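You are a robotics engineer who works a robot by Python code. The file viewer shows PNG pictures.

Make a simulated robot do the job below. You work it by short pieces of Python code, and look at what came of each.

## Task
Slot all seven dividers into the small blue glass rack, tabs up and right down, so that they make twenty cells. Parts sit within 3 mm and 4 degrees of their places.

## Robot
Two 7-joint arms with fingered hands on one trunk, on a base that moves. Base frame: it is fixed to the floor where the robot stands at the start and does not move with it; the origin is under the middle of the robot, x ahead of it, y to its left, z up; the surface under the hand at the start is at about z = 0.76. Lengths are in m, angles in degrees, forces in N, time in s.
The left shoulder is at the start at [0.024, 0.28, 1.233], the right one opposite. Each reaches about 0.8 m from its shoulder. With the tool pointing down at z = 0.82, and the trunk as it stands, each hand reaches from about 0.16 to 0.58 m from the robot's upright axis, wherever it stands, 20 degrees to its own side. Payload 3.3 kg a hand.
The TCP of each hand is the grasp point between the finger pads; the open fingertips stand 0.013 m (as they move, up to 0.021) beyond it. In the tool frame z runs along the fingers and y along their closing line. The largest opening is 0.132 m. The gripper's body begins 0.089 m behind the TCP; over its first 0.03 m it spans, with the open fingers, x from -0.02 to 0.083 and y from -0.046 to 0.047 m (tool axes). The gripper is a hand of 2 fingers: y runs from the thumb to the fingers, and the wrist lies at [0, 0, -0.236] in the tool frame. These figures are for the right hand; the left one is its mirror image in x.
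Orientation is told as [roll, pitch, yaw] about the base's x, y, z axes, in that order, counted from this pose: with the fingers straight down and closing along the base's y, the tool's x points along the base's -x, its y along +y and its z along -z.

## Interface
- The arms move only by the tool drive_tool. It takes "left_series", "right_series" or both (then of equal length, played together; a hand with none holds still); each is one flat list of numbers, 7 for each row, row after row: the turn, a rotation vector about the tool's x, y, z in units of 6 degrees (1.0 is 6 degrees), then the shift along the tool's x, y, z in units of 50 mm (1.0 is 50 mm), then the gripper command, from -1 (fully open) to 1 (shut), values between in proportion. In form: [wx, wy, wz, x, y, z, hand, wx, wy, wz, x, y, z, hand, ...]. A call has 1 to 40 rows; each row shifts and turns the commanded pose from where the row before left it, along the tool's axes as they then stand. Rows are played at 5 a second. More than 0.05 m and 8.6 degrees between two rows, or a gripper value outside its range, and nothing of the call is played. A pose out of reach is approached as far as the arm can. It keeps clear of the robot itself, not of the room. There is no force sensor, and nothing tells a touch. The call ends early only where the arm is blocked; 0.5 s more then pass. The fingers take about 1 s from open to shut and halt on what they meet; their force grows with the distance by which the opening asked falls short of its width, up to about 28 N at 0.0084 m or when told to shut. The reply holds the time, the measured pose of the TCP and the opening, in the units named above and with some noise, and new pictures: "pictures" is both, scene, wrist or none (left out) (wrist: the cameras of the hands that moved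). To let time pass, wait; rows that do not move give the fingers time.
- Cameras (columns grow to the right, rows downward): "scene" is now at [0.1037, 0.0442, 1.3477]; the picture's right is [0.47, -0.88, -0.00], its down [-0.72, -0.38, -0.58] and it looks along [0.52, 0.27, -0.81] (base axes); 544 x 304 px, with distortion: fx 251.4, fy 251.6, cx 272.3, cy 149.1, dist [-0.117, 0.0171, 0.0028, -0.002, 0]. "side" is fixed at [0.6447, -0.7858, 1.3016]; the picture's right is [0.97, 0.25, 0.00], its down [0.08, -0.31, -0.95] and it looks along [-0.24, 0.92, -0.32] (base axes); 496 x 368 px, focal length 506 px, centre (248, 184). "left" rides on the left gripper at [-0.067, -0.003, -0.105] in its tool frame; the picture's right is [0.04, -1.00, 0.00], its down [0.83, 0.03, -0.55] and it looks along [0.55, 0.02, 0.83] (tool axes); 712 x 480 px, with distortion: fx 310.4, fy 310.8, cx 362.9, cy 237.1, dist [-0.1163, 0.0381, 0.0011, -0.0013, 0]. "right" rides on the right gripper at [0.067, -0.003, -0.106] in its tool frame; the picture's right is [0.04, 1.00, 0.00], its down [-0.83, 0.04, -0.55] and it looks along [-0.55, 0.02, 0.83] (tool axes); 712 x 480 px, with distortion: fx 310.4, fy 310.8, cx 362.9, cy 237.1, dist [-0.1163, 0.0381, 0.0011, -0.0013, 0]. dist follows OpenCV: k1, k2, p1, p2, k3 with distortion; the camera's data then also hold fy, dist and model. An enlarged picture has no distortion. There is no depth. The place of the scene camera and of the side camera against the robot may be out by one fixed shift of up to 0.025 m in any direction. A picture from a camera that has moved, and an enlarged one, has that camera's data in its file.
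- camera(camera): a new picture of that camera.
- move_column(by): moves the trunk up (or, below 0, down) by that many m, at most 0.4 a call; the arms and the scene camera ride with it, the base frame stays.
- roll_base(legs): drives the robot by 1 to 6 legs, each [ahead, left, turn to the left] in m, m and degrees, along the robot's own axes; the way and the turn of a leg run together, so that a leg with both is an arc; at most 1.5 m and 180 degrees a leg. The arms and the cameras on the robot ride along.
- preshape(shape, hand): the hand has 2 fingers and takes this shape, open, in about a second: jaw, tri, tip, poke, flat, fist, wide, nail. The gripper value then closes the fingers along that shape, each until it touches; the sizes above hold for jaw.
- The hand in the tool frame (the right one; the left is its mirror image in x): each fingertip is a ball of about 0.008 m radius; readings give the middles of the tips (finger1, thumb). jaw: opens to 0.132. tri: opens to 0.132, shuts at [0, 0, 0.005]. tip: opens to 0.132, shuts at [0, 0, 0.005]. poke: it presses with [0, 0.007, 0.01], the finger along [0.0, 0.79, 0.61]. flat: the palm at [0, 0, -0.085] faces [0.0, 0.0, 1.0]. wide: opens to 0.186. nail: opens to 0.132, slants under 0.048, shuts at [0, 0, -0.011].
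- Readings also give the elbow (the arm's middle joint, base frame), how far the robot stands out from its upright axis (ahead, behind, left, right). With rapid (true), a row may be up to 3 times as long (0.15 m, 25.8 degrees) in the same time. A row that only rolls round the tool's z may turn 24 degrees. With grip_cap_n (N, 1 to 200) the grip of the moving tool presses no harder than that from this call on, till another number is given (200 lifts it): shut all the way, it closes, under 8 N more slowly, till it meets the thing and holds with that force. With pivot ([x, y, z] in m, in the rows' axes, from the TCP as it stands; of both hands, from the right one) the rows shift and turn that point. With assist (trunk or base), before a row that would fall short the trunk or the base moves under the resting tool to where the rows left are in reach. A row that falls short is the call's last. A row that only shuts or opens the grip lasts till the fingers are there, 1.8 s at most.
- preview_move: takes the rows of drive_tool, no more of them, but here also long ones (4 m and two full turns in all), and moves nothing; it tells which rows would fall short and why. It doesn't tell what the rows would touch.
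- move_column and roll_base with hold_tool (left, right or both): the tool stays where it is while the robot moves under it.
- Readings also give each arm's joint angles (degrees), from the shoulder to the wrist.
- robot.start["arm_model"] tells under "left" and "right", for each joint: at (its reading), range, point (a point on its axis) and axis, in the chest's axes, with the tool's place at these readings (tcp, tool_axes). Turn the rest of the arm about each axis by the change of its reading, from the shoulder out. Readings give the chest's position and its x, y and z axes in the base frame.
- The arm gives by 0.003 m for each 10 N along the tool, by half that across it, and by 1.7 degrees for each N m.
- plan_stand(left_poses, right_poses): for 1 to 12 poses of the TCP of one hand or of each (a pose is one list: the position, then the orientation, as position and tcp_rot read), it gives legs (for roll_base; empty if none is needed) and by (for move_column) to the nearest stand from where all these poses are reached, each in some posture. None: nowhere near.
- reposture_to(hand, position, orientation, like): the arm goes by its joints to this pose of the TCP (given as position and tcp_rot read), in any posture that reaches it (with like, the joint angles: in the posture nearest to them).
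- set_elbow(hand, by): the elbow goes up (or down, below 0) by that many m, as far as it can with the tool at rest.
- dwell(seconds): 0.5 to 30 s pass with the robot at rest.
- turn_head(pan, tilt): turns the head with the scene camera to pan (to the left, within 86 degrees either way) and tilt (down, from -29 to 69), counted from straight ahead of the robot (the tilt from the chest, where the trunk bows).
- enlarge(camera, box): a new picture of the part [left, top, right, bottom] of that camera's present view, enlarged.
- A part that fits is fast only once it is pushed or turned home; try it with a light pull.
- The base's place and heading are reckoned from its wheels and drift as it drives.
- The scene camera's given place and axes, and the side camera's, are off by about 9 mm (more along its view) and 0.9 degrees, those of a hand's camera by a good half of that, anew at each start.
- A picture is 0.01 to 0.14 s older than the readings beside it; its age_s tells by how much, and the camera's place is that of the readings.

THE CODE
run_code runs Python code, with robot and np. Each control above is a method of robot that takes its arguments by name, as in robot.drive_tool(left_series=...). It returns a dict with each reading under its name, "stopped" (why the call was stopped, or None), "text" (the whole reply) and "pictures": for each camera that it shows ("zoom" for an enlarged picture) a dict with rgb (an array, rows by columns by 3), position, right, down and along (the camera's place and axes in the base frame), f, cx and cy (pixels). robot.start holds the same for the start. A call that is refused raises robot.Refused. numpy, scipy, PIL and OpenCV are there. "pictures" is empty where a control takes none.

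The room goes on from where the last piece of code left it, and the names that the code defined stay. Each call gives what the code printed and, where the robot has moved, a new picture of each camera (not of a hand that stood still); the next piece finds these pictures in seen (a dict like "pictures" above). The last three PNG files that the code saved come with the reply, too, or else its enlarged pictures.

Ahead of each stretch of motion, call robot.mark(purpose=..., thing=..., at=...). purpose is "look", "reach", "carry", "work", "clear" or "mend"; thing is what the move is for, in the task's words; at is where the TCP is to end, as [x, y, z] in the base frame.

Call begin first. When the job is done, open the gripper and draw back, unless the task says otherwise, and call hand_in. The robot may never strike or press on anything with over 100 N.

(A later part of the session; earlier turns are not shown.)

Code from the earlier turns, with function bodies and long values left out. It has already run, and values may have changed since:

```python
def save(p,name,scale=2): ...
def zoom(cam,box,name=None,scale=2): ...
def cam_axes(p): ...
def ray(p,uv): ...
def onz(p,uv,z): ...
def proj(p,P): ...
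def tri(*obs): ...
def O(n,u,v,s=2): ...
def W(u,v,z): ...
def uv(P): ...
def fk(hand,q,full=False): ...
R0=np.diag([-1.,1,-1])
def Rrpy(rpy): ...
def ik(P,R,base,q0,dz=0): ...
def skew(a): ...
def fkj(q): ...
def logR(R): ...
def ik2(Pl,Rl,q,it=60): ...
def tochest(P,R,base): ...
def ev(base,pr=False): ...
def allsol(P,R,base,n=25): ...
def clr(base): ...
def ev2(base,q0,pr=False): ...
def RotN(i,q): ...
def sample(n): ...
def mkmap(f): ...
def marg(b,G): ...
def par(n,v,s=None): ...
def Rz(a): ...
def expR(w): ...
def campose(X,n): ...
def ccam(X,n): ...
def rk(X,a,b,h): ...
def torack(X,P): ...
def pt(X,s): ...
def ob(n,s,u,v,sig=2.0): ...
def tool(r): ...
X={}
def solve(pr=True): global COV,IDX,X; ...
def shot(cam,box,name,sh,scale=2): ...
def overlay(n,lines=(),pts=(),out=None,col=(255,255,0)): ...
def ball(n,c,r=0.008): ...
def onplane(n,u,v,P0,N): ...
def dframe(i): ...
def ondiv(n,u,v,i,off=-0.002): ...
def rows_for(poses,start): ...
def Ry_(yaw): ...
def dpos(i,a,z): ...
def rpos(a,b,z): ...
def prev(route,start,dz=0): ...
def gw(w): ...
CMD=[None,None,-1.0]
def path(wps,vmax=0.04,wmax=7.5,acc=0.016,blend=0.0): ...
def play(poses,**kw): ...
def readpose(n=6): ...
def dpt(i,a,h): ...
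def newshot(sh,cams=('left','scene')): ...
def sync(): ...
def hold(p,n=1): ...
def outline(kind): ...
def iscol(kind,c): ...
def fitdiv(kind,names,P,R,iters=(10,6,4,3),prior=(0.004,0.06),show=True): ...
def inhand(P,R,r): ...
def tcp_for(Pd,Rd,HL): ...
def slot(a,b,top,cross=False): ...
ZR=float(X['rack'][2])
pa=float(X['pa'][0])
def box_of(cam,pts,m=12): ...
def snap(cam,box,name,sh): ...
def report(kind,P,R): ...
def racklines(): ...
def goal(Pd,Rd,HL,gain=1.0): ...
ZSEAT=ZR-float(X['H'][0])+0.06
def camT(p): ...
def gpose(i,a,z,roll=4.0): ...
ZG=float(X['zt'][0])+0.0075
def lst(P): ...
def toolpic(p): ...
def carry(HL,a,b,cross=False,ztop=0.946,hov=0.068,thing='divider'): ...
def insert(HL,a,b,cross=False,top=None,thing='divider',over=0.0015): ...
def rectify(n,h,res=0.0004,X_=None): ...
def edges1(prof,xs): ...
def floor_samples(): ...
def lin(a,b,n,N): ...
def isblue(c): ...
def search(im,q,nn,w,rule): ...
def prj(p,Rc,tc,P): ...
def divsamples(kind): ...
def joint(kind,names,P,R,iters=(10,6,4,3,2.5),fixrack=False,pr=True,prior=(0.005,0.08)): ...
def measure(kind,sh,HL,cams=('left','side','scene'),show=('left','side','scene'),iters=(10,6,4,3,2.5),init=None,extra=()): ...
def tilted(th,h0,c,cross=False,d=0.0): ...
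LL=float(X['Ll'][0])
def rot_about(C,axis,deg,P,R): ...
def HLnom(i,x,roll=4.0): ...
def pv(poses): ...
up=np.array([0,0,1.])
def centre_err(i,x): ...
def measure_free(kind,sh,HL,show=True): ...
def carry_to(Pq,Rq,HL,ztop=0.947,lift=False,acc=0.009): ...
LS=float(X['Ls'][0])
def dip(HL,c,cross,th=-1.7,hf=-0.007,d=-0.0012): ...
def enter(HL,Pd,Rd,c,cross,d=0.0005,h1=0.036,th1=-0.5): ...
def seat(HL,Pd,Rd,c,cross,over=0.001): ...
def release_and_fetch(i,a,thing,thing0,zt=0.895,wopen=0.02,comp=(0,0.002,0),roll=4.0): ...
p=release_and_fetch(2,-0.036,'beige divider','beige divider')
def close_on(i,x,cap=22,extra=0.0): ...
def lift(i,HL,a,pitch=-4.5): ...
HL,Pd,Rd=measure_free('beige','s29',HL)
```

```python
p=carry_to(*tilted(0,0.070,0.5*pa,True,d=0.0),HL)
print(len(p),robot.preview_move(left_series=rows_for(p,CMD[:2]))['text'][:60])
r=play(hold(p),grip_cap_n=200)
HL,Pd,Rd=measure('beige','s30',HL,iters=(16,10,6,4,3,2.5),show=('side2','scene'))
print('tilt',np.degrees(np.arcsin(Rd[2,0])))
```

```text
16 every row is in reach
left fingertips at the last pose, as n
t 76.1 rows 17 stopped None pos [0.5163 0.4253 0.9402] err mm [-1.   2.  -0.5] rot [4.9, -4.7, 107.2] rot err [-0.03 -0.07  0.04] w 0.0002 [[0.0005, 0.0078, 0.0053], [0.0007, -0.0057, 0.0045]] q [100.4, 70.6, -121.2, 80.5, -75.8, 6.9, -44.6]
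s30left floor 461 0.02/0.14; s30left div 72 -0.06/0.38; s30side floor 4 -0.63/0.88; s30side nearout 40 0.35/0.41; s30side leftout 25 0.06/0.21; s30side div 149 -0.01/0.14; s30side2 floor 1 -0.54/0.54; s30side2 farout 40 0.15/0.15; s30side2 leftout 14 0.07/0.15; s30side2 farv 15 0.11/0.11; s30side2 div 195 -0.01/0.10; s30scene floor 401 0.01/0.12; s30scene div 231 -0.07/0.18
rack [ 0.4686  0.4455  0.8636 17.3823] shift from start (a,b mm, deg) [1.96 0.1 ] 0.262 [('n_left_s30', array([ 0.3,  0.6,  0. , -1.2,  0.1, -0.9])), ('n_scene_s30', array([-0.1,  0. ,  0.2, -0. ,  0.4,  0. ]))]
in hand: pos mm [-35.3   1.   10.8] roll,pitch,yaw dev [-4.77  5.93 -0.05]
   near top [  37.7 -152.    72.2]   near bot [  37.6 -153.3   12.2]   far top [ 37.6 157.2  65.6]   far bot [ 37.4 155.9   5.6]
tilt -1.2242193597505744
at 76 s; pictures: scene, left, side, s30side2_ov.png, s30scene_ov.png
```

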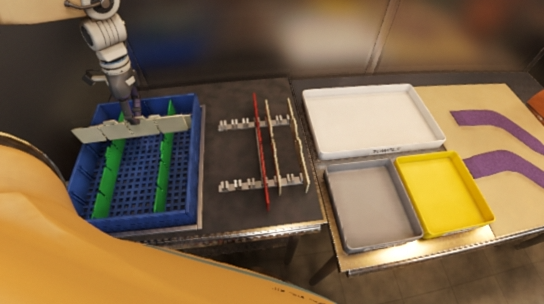

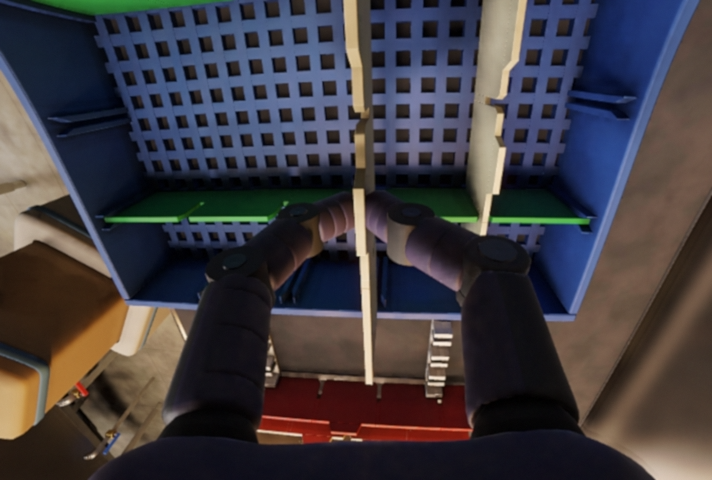

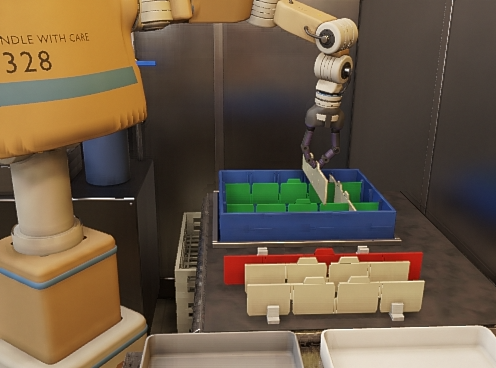

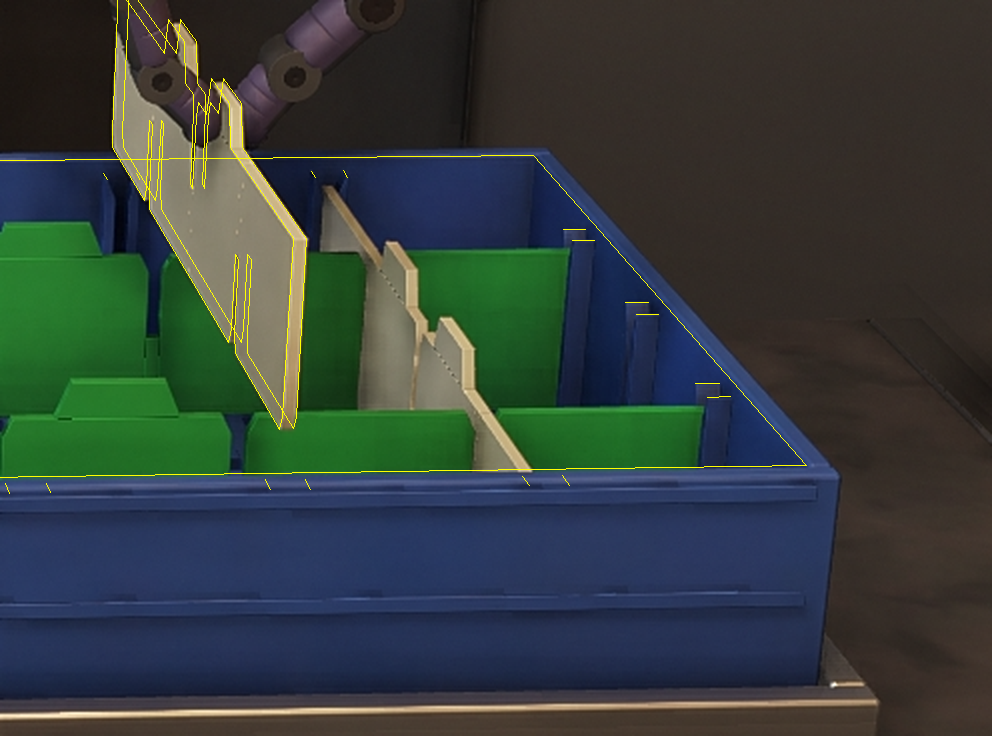

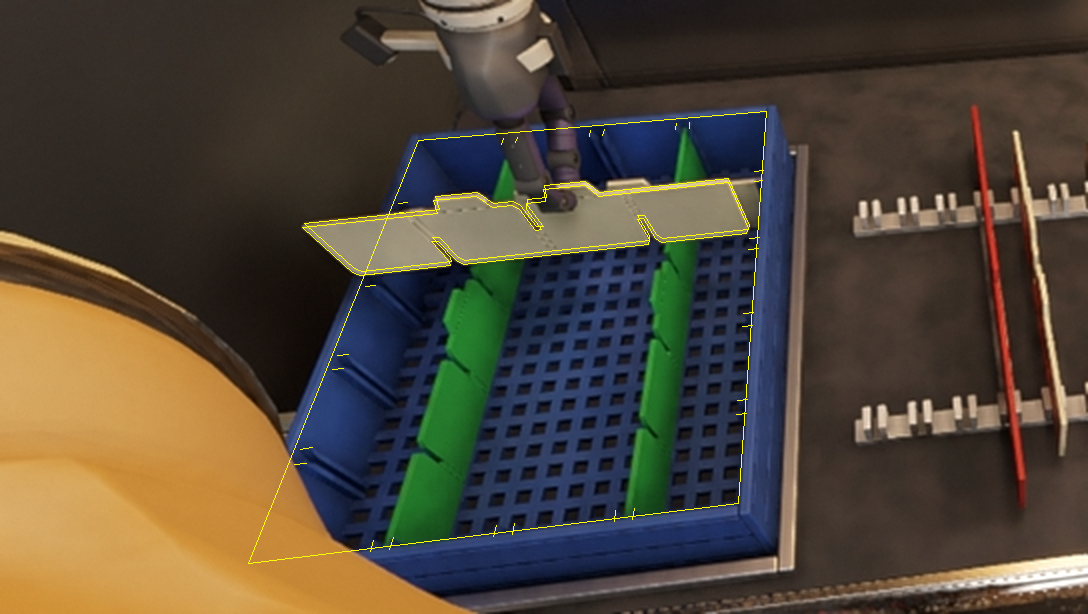

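```python
def dip(HL,c,cross,th=-1.7,hf=-0.007,d=-0.0012):
    L=LS if cross else LL;t=np.radians(th);h0=hf+0.06*np.cos(t)-L/2*np.sin(t)
    g=goal(*tilted(th,h0,c,cross,d=d),HL);p=[]
    for fl,fz in [(0.9,0.1),(1,0.4),(1,0.78),(1,1)]:p.append((CMD[0]+(g[0]-CMD[0])*[fl,fl,fz],expR(fl*logR(g[1]@CMD[1].T))@CMD[1],1.0))
    return p
def step(kind,sh,show=('scene',),**kw):
    global HL,Pd,Rd
    HL,Pd,Rd=measure(kind,sh,HL,show=show,**kw);print('tilt',np.degrees(np.arcsin(Rd[2,0])))
robot.mark(purpose='work',thing='beige divider',at=lst(tcp_for(*slot(0.5*pa,0,ZSEAT,True),HL)[0]))
r=play(hold(dip(HL,0.5*pa,True)));step('beige','s31')
```

```text
t 77.2 rows 5 stopped None pos [0.5177 0.4214 0.9293] err mm [-1.4 -0.4 -0.3] rot [4.6, -4.1, 107.3] rot err [-0.09 -0.28  0.15] w 0.0002 [[0.0005, 0.0078, 0.0053], [0.0007, -0.0057, 0.0045]] q [98.3, 70.2, -121.0, 80.1, -73.2, 7.0, -44.3]
s31left floor 441 0.00/0.12; s31left div 71 -0.06/0.26; s31side floor 5 -0.48/0.66; s31side nearout 40 0.23/0.24; s31side leftout 24 0.05/0.14; s31side div 141 -0.00/0.11; s31side2 floor 1 -0.44/0.44; s31side2 farout 40 0.22/0.22; s31side2 leftout 13 0.06/0.16; s31side2 farv 15 0.15/0.15; s31side2 div 190 -0.01/0.10; s31scene floor 388 0.01/0.13; s31scene div 213 -0.05/0.17
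rack [ 0.4686  0.4454  0.8636 17.389 ] shift from start (a,b mm, deg) [1.89 0.02] 0.269 [('n_left_s31', array([-0.7,  0.2,  0.2, -0.4, -0.1, -0.8])), ('n_scene_s31', array([-0.1,  0. ,  0.2, -0. ,  0.3, -0.3]))]
in hand: pos mm [-36.2   0.1  11.1] roll,pitch,yaw dev [-4.78  6.13 -0.1 ]
   near top [  38.8 -155.2   62.7]   near bot [  39.  -157.4    2.8]   far top [ 38.6 153.9  51.8]   far bot [ 38.8 151.8  -8.2]
tilt -2.031783449486535
at 77 s; pictures: scene, left, side, s31scene_ov.png
```

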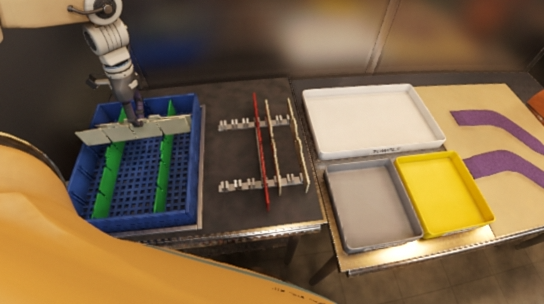

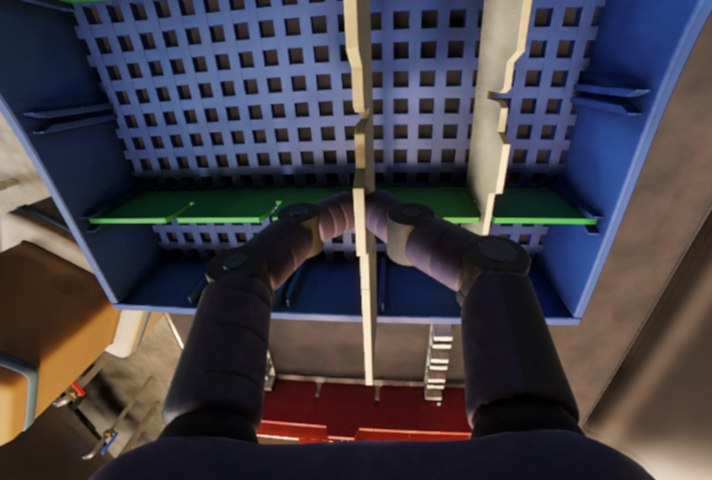

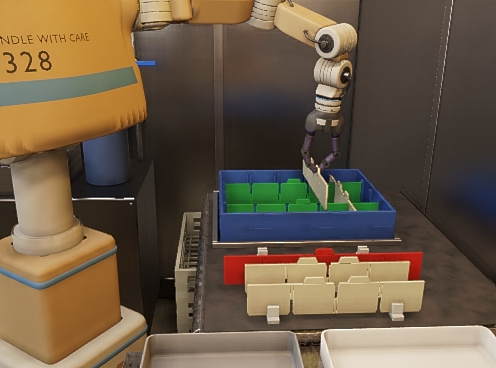

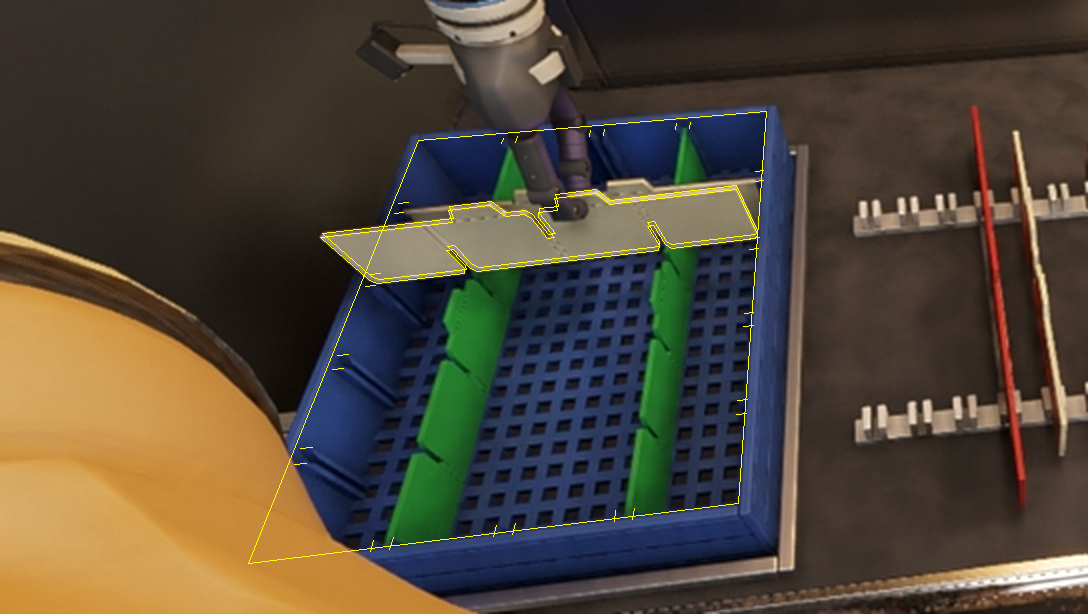

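```python
r=play(hold(enter(HL,Pd,Rd,0.5*pa,True,d=0.0006)));step('beige','s32')
```

```text
t 78.9 rows 7 stopped None pos [0.5173 0.4227 0.9099] err mm [-1.7 -0.   2.6] rot [5.0, -5.6, 107.2] rot err [-0.18 -0.09  0.14] w 0.0002 [[0.0004, 0.0075, 0.0043], [0.0007, -0.0057, 0.0045]] q [94.2, 67.7, -121.5, 77.7, -70.2, 6.9, -43.6]
s32left floor 442 -0.02/0.15; s32left div 77 -0.09/0.29; s32side floor 3 -0.59/0.95; s32side nearout 40 0.34/0.36; s32side leftout 25 0.11/0.13; s32side div 111 -0.02/0.14; s32side2 farout 40 0.15/0.15; s32side2 leftout 11 0.03/0.15; s32side2 farv 15 -0.01/0.07; s32side2 div 146 -0.04/0.22; s32scene floor 376 0.02/0.11; s32scene div 195 -0.05/0.20
rack [ 0.4687  0.4453  0.8636 17.3945] shift from start (a,b mm, deg) [ 1.94 -0.1 ] 0.275 [('n_left_s32', array([-0.5,  0.4, -0.5, -0.6, -1.1, -0.9])), ('n_scene_s32', array([-0. , -0. ,  0.2,  0.1,  0.6, -0.1]))]
in hand: pos mm [-35.    0.3  11.6] roll,pitch,yaw dev [-5.08  6.01 -0.03]
   near top [  38.5 -154.8   39.4]   near bot [  38.6 -155.3  -20.6]   far top [ 38.4 154.5  37.2]   far bot [ 38.5 154.  -22.8]
tilt -0.40545667418186226
at 79 s; pictures: scene, left, side, s32scene_ov.png
```

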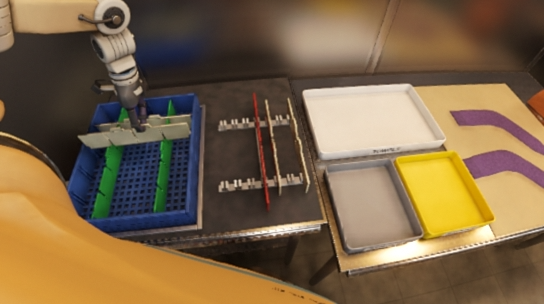

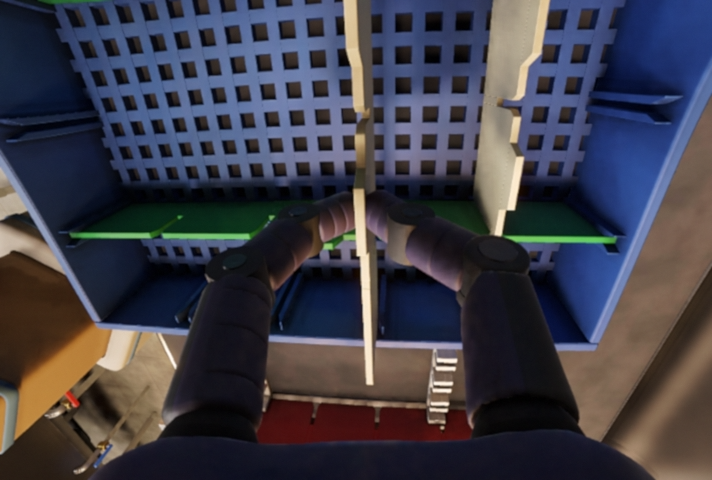

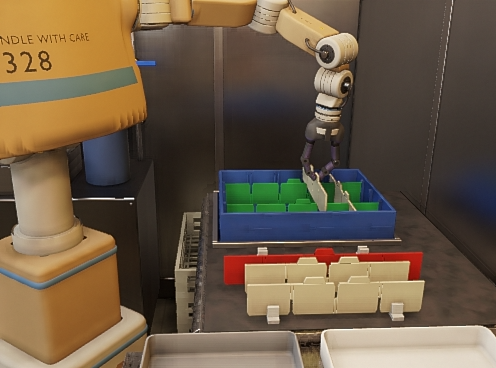

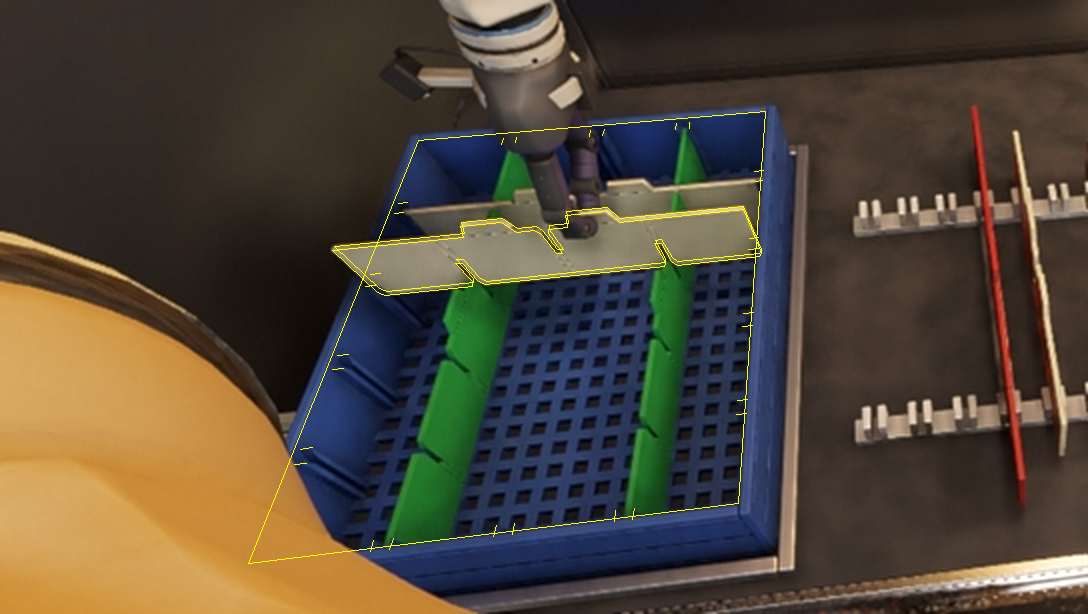

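```python
r=play(hold(seat(HL,Pd,Rd,0.5*pa,True,over=0.0005)),grip_cap_n=14);step('beige','s33',show=('side2','scene'))
```

```text
t 80.6 rows 8 stopped None pos [0.5184 0.4217 0.8606] err mm [-1.1 -1.3  3.5] rot [5.0, -6.1, 107.1] rot err [ 0.08 -0.12  0.07] w 0.0002 [[0.0004, 0.0075, 0.0043], [-0.0006, -0.0069, 0.0055]] q [84.7, 63.3, -121.9, 71.6, -61.6, 7.9, -43.4]
s33left floor 372 -0.05/0.15; s33left div 72 0.02/0.21; s33side floor 3 -0.72/1.01; s33side nearout 40 0.23/0.27; s33side leftout 27 0.02/0.20; s33side div 52 0.03/0.31; s33side2 farout 40 0.24/0.24; s33side2 leftout 15 0.07/0.26; s33side2 farv 15 0.23/0.23; s33side2 div 57 0.11/0.23; s33scene floor 337 -0.01/0.18; s33scene div 151 -0.06/0.20
rack [ 0.4686  0.4455  0.8636 17.3769] shift from start (a,b mm, deg) [1.9 0.1] 0.257 [('n_left_s33', array([-0.2,  0.5, -0. , -0.7,  0.5, -0.4])), ('n_scene_s33', array([-0. ,  0. ,  0.2, -0.2,  0.3, -0.3]))]
in hand: pos mm [-36.2   0.5  12.4] roll,pitch,yaw dev [-4.58  6.49 -0.1 ]
   near top [  38.8 -154.9  -10.4]   near bot [  38.4 -155.3  -70.4]   far top [ 39.2 154.4 -12.5]   far bot [ 38.8 154.  -72.4]
tilt -0.38799437302696244
at 81 s; pictures: scene, left, side, s33side2_ov.png, s33scene_ov.png
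```

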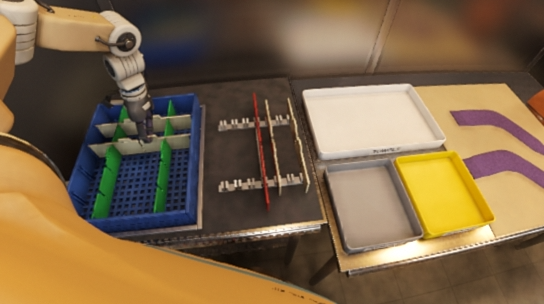

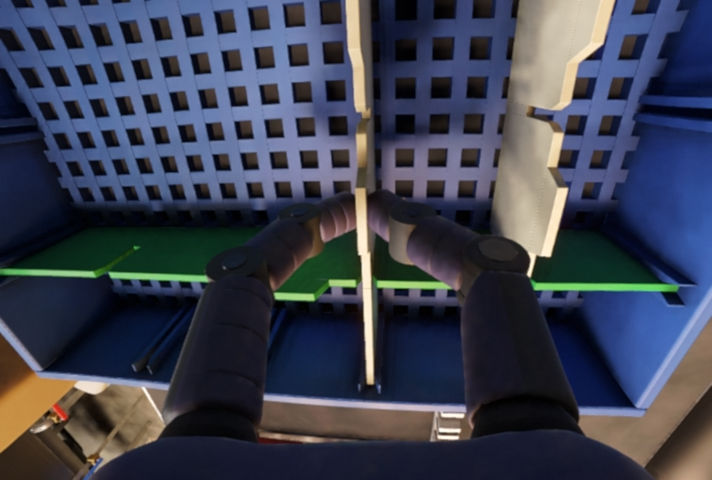

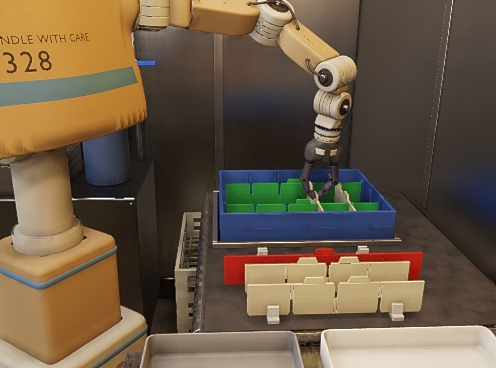

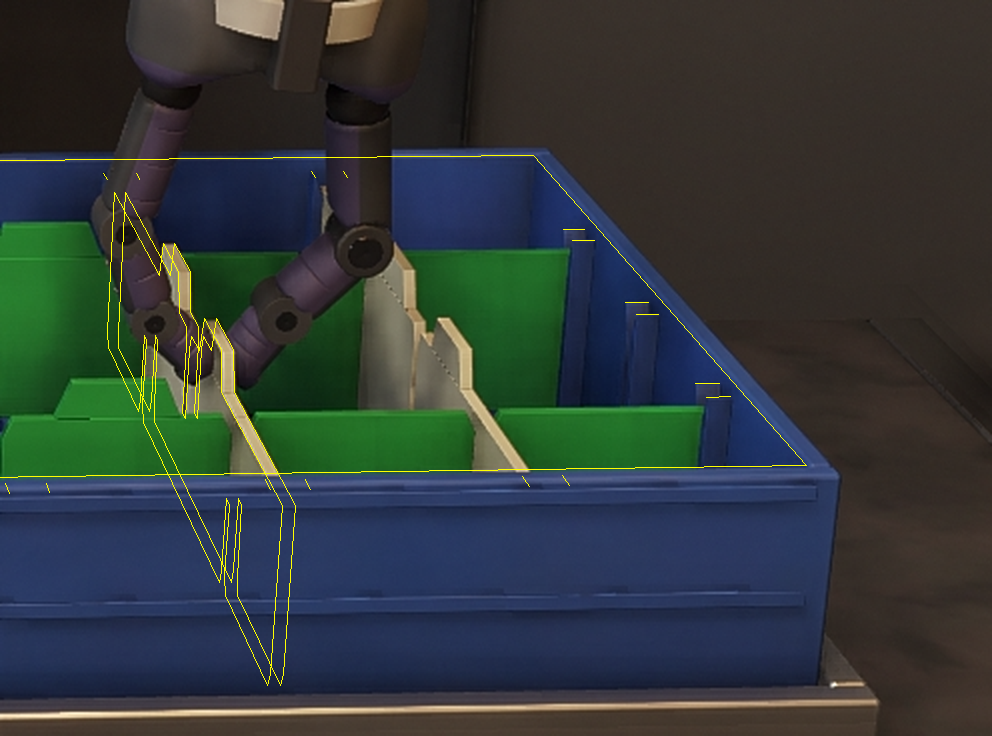

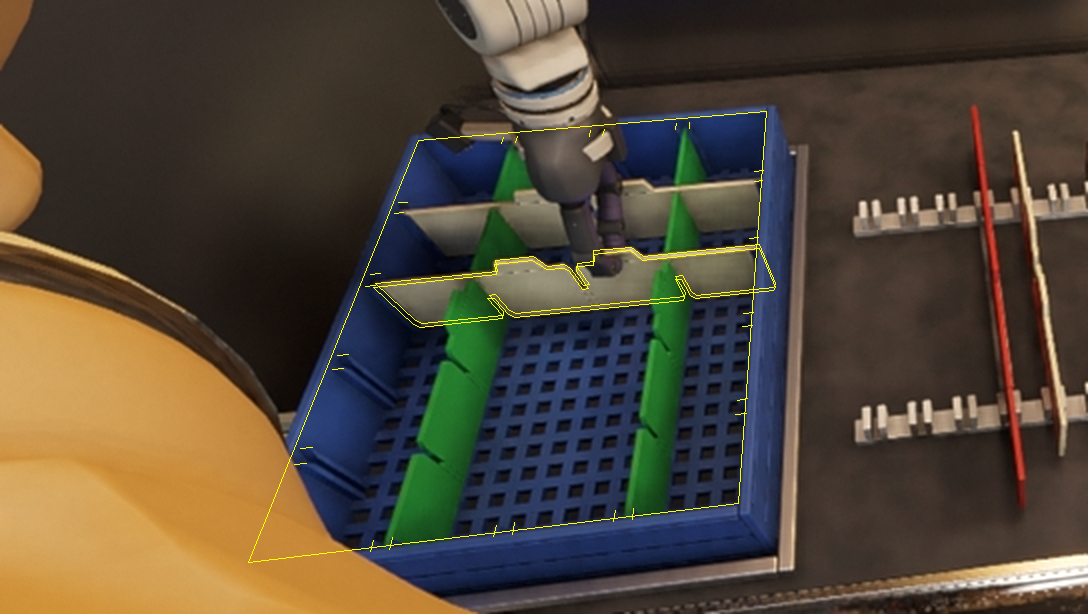

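```python
p=release_and_fetch(4,-0.036,'beige divider','beige divider',comp=(0.0005,0,-0.001))
print(robot.preview_move(left_series=rows_for(p,CMD[:2]))['text'][:60])
r=play(hold(p));print(centre_err(4,-0.036)*1000)
shot('left',[250,100,500,400],'K','s34');shot('side',[300,165,400,220],'L','s34')
```

```text
t 81.7 rows 1 stopped None pos [0.5178 0.4217 0.8601] err mm [-1.7 -1.3  3. ] rot [5.0, -6.1, 107.2] rot err [ 0.08 -0.12  0.17] w 0.0216 [[-0.0007, 0.0185, 0.0051], [-0.0003, -0.0191, 0.0056]] q [84.5, 63.3, -121.8, 71.6, -61.5, 7.9, -43.3]
every row is in reach
left fingertips at the last pose, as n
t 86.2 rows 19 stopped None pos [0.5473 0.0665 0.8607] err mm [0.3 0.5 2. ] rot [4.0, -0.5, 17.1] rot err [ 0.15 -0.48 -0.09] w 0.0215 [[-0.0007, 0.0185, 0.0051], [-0.0003, -0.0191, 0.0056]] q [85.9, 12.9, -122.6, 64.6, -61.3, 9.3, -89.2]
[1.0063 0.4191 0.957 ]
at 86 s; pictures: scene, left, side, K.png, L.png
```

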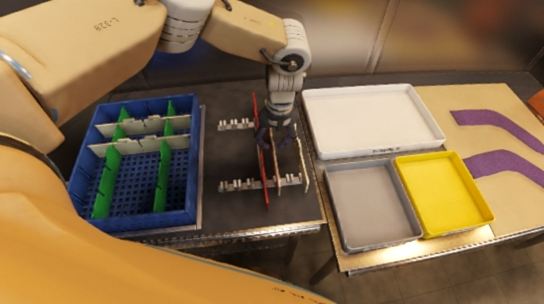

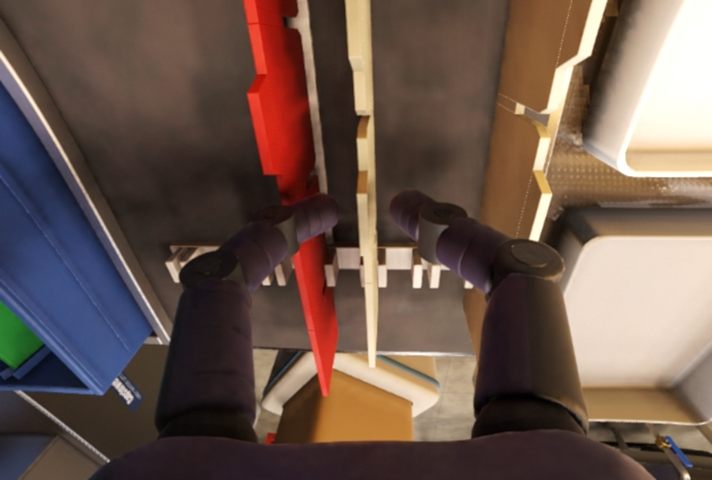

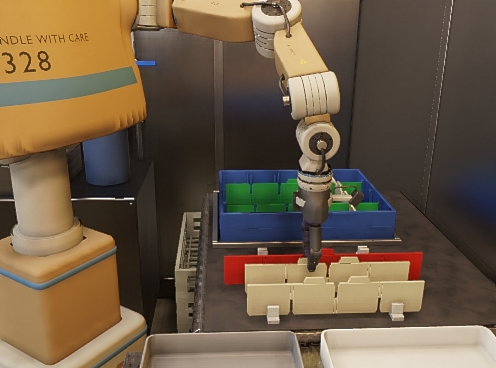

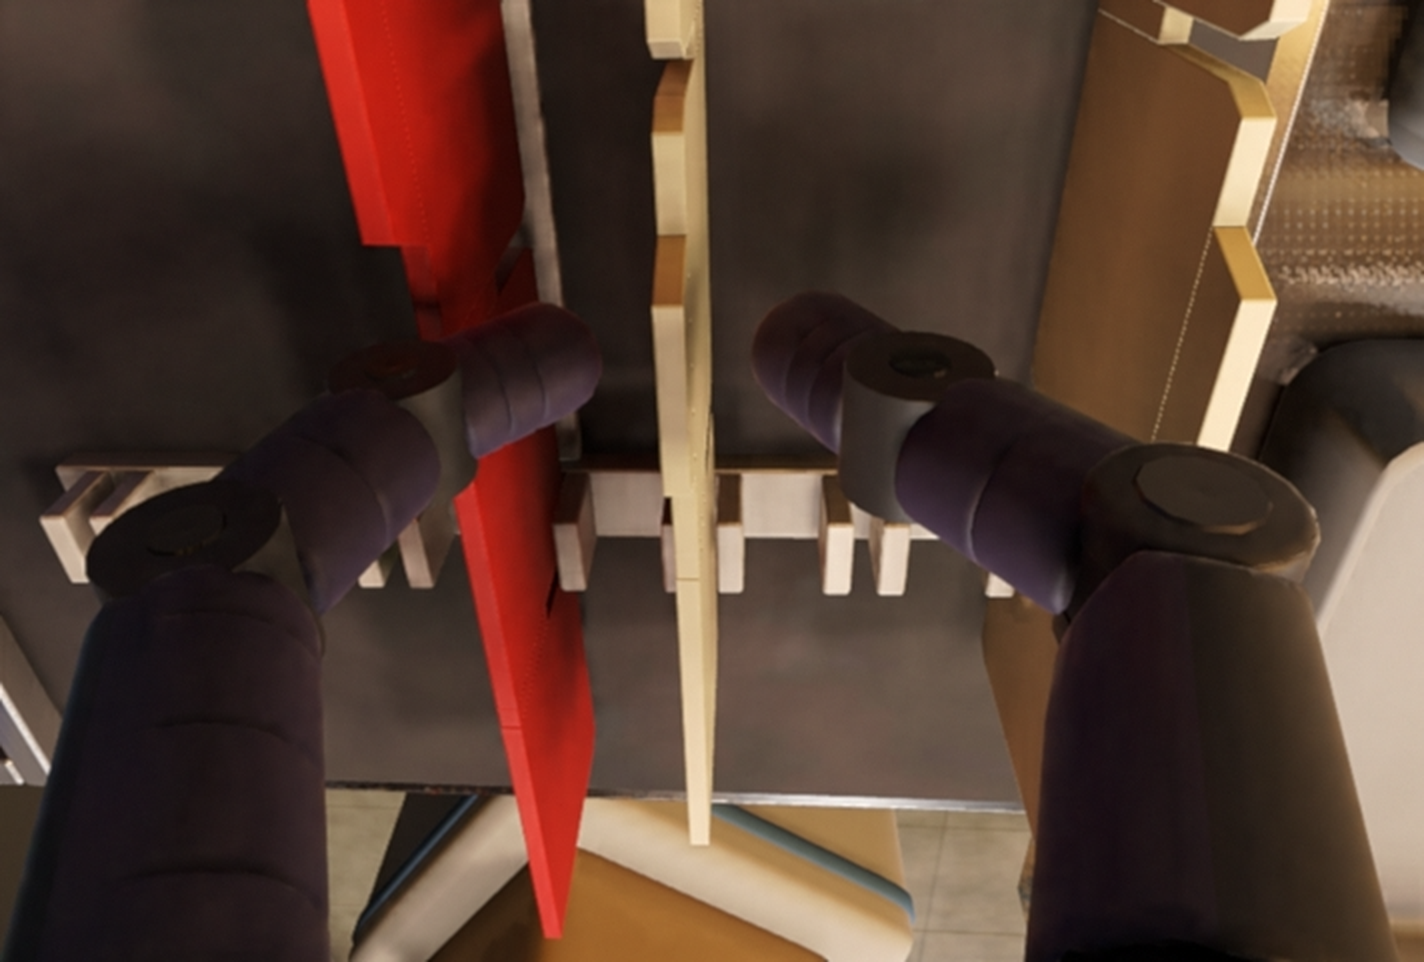

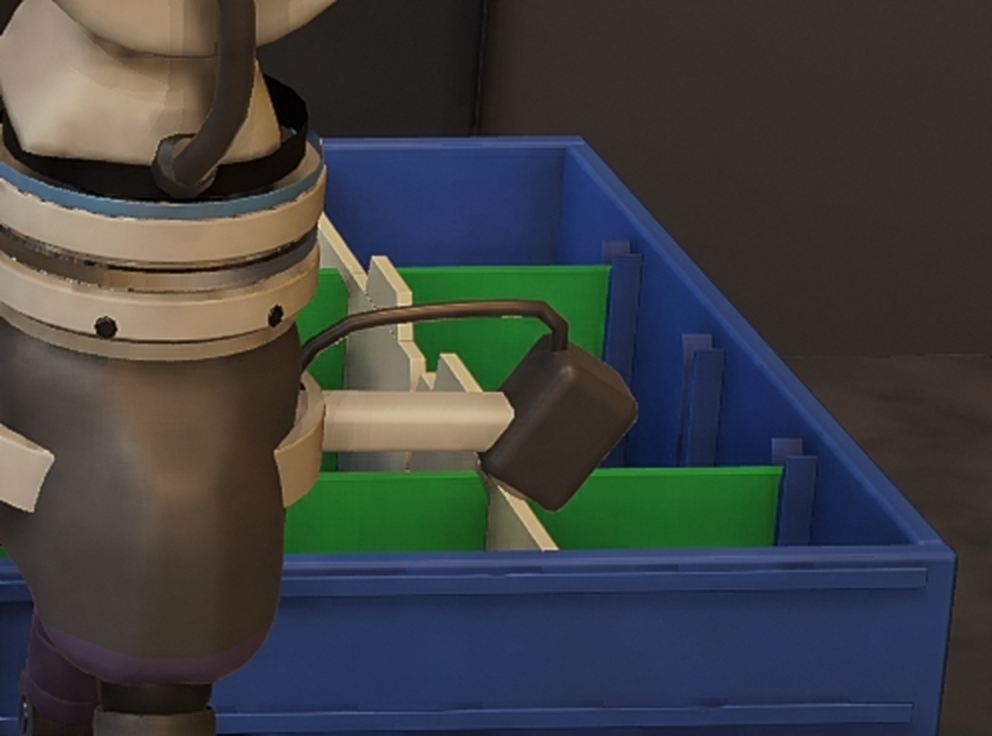

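```python
def sagged(HL,deg):
    Bl=np.array([0,0,0.0042]);Q=expR(np.array([0,1.,0])*np.radians(-deg))
    return Bl+Q@(HL[0]-Bl),Q@HL[1]
def lift_carry(i,HL,a):
    c,R=dframe(i);H1=(np.array([-0.0354,0.0005,0.0112]),R0@expR(np.radians([-4.7,6.2,0])))
    Ph,Rh=tcp_for(*tilted(-1.2,0.072,a,True,d=-0.001),H1);Pu,Ru=tcp_for(*slot(a,0,0.948,True),H1)
    robot.mark(purpose='carry',thing='beige divider',at=lst(Ph))
    w=[(CMD[0]+up*0.03,expR(R[:,1]*np.radians(-2.9))@CMD[1],1.0,0.0),(CMD[0]+up*0.097,expR(R[:,1]*np.radians(-5))@CMD[1],1.0,(0.01,0.03)),(Pu,Ru,1.0,(0.03,0.01)),(Ph,Rh,1.0)]
    return path(w,acc=0.007,vmax=0.036,wmax=8.0),H1
HL=close_on(4,-0.036,cap=25,extra=-0.0002)
p,HL=lift_carry(4,HL,-0.5*pa)
print(len(p),robot.preview_move(left_series=rows_for(p,CMD[:2]))['text'][:60])
print(np.round([[torack(X,P+R@(HL[0]+HL[1]@q))[k] for q in ([-LS/2,0,-.06],[LS/2,0,-.06]) for k in range(3)] for P,R,g in p],3))
```

```text
t 87.9 rows 2 stopped None pos [0.5476 0.0646 0.8611] err mm [ 1.  -1.   2.4] rot [4.0, -0.5, 17.1] rot err [ 0.15 -0.48 -0.09] w 0.0075 [[-0.0004, 0.0052, 0.0019], [-0.0009, -0.0082, 0.0033]] q [85.8, 12.7, -122.6, 64.6, -61.2, 9.2, -89.0]
grip err [ 0.7313 -1.4846  1.357 ]
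19 every row is in reach
left fingertips at the last pose, as n
[[-0.163 -0.385 -0.055  0.144 -0.385 -0.086]
 [-0.162 -0.385 -0.046  0.146 -0.385 -0.071]
 [-0.161 -0.385 -0.031  0.148 -0.385 -0.048]
 [-0.16  -0.385 -0.007  0.149 -0.385 -0.02 ]
 [-0.159 -0.384  0.022  0.15  -0.382  0.015]
 [-0.157 -0.37   0.027  0.149 -0.326  0.021]
 [-0.154 -0.356  0.027  0.143 -0.27   0.021]
 [-0.148 -0.341  0.027  0.134 -0.216  0.021]
 [-0.141 -0.325  0.027  0.122 -0.162  0.021]
 [-0.131 -0.308  0.027  0.107 -0.111  0.021]
 [-0.12  -0.289  0.027  0.09  -0.062  0.021]
 [-0.108 -0.269  0.026  0.07  -0.016  0.022]
 [-0.094 -0.247  0.026  0.048  0.028  0.022]
 [-0.079 -0.223  0.026  0.024  0.069  0.023]
 [-0.064 -0.2    0.025  0.001  0.103  0.023]
 [-0.053 -0.18   0.025 -0.017  0.128  0.024]
 [-0.044 -0.165  0.023 -0.031  0.144  0.022]
 [-0.039 -0.156  0.019 -0.038  0.153  0.015]
 [-0.039 -0.155  0.015 -0.039  0.154  0.009]]
at 88 s; pictures: scene, left, side
```

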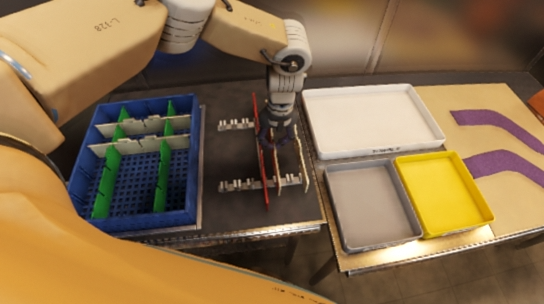

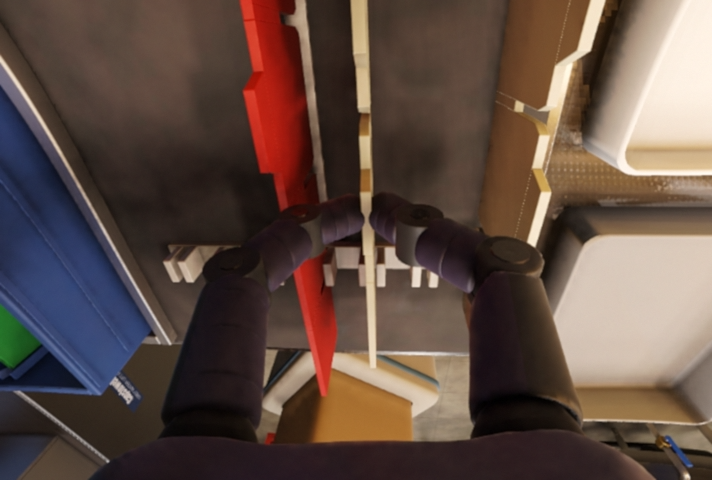

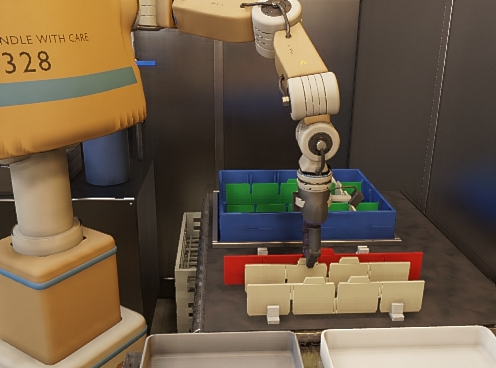

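```python
shot('left',[300,150,430,270],'K','s35');shot('side',[285,235,345,285],'L','s35');shot('scene',[250,110,305,165],'M','s35')
```

```text
at 88 s; pictures: K.png, L.png, M.png
```

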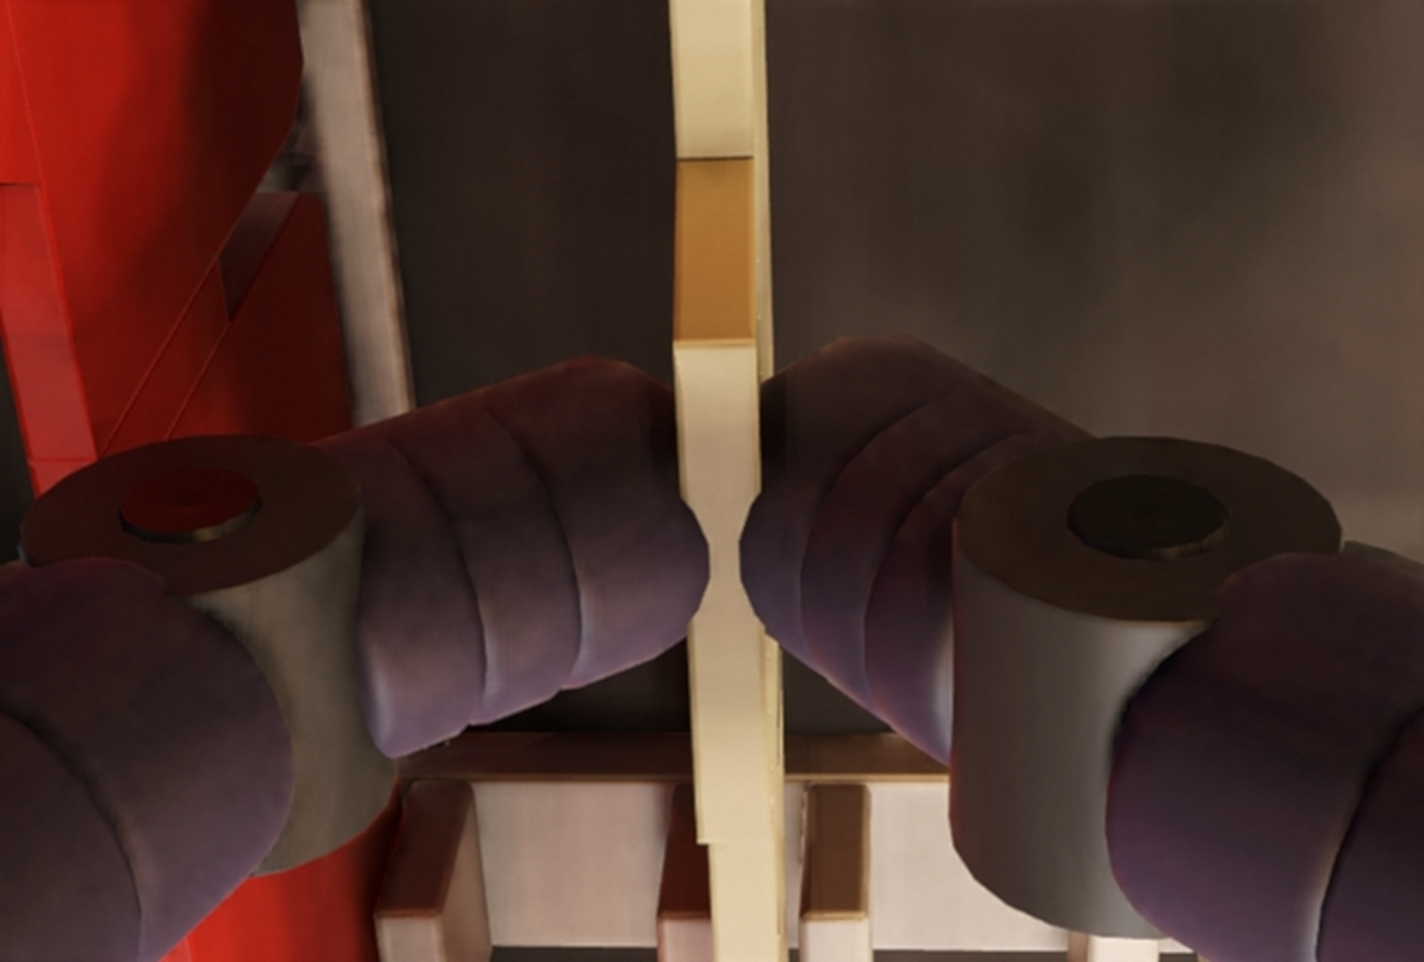

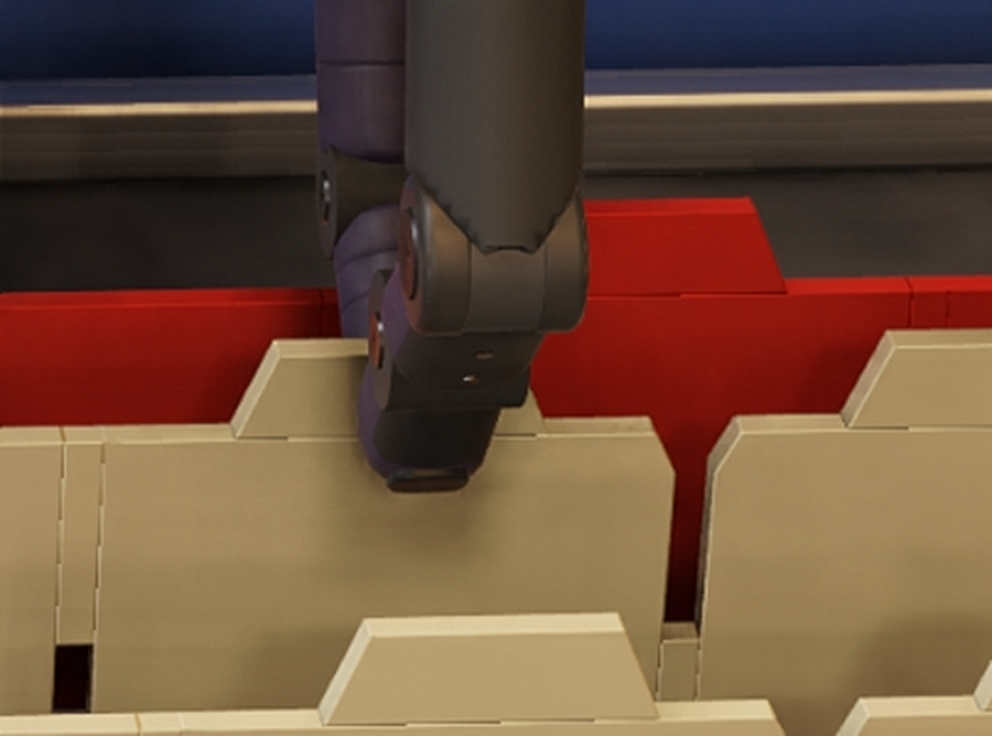

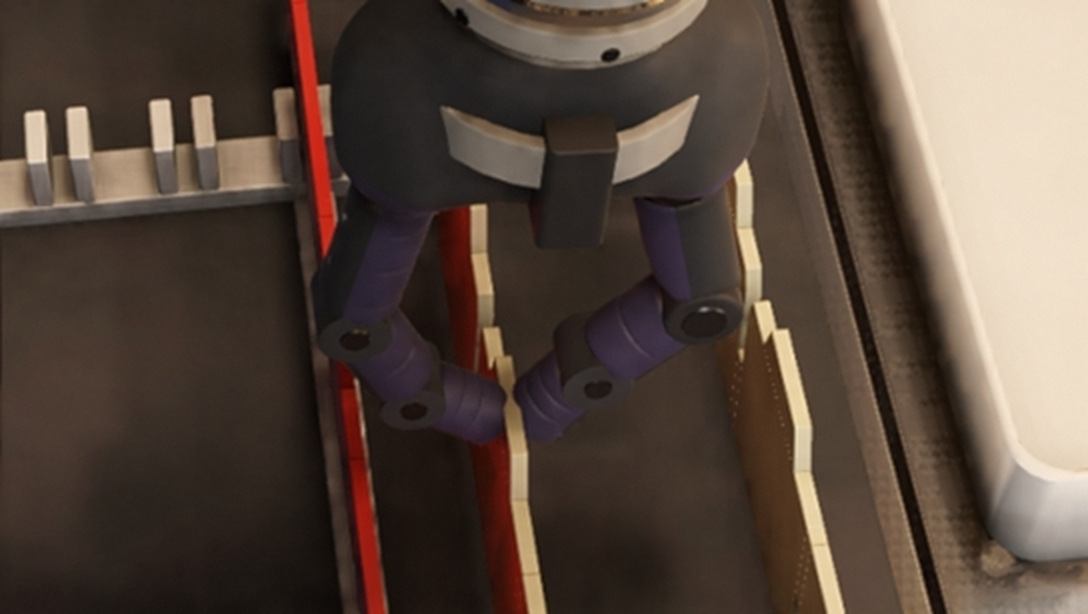

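```python
c,R=dframe(4);Pn=CMD[0]+R@[-0.0003,0.0009,-0.0037]
robot.mark(purpose='mend',thing='beige divider',at=lst(Pn))
r=play([(CMD[0],CMD[1],gw(0.016)),(Pn,CMD[1],gw(0.016)),(Pn,CMD[1],gw(0.016)),(Pn,CMD[1],1.0)],grip_cap_n=22)
print(centre_err(4,-0.036)*1000);shot('left',[300,150,430,270],'K','s36')
```

```text
t 90.3 rows 4 stopped None pos [0.5452 0.0667 0.8571] err mm [-0.8  0.3  2.1] rot [4.0, -0.5, 17.1] rot err [ 0.15 -0.48 -0.09] w 0.0011 [[0.001, 0.0061, 0.0037], [0.0, -0.0062, 0.0035]] q [85.3, 12.9, -122.7, 64.7, -60.9, 8.8, -89.0]
[-0.9408  1.2309 -2.643 ]
at 90 s; pictures: scene, left, side, K.png
```

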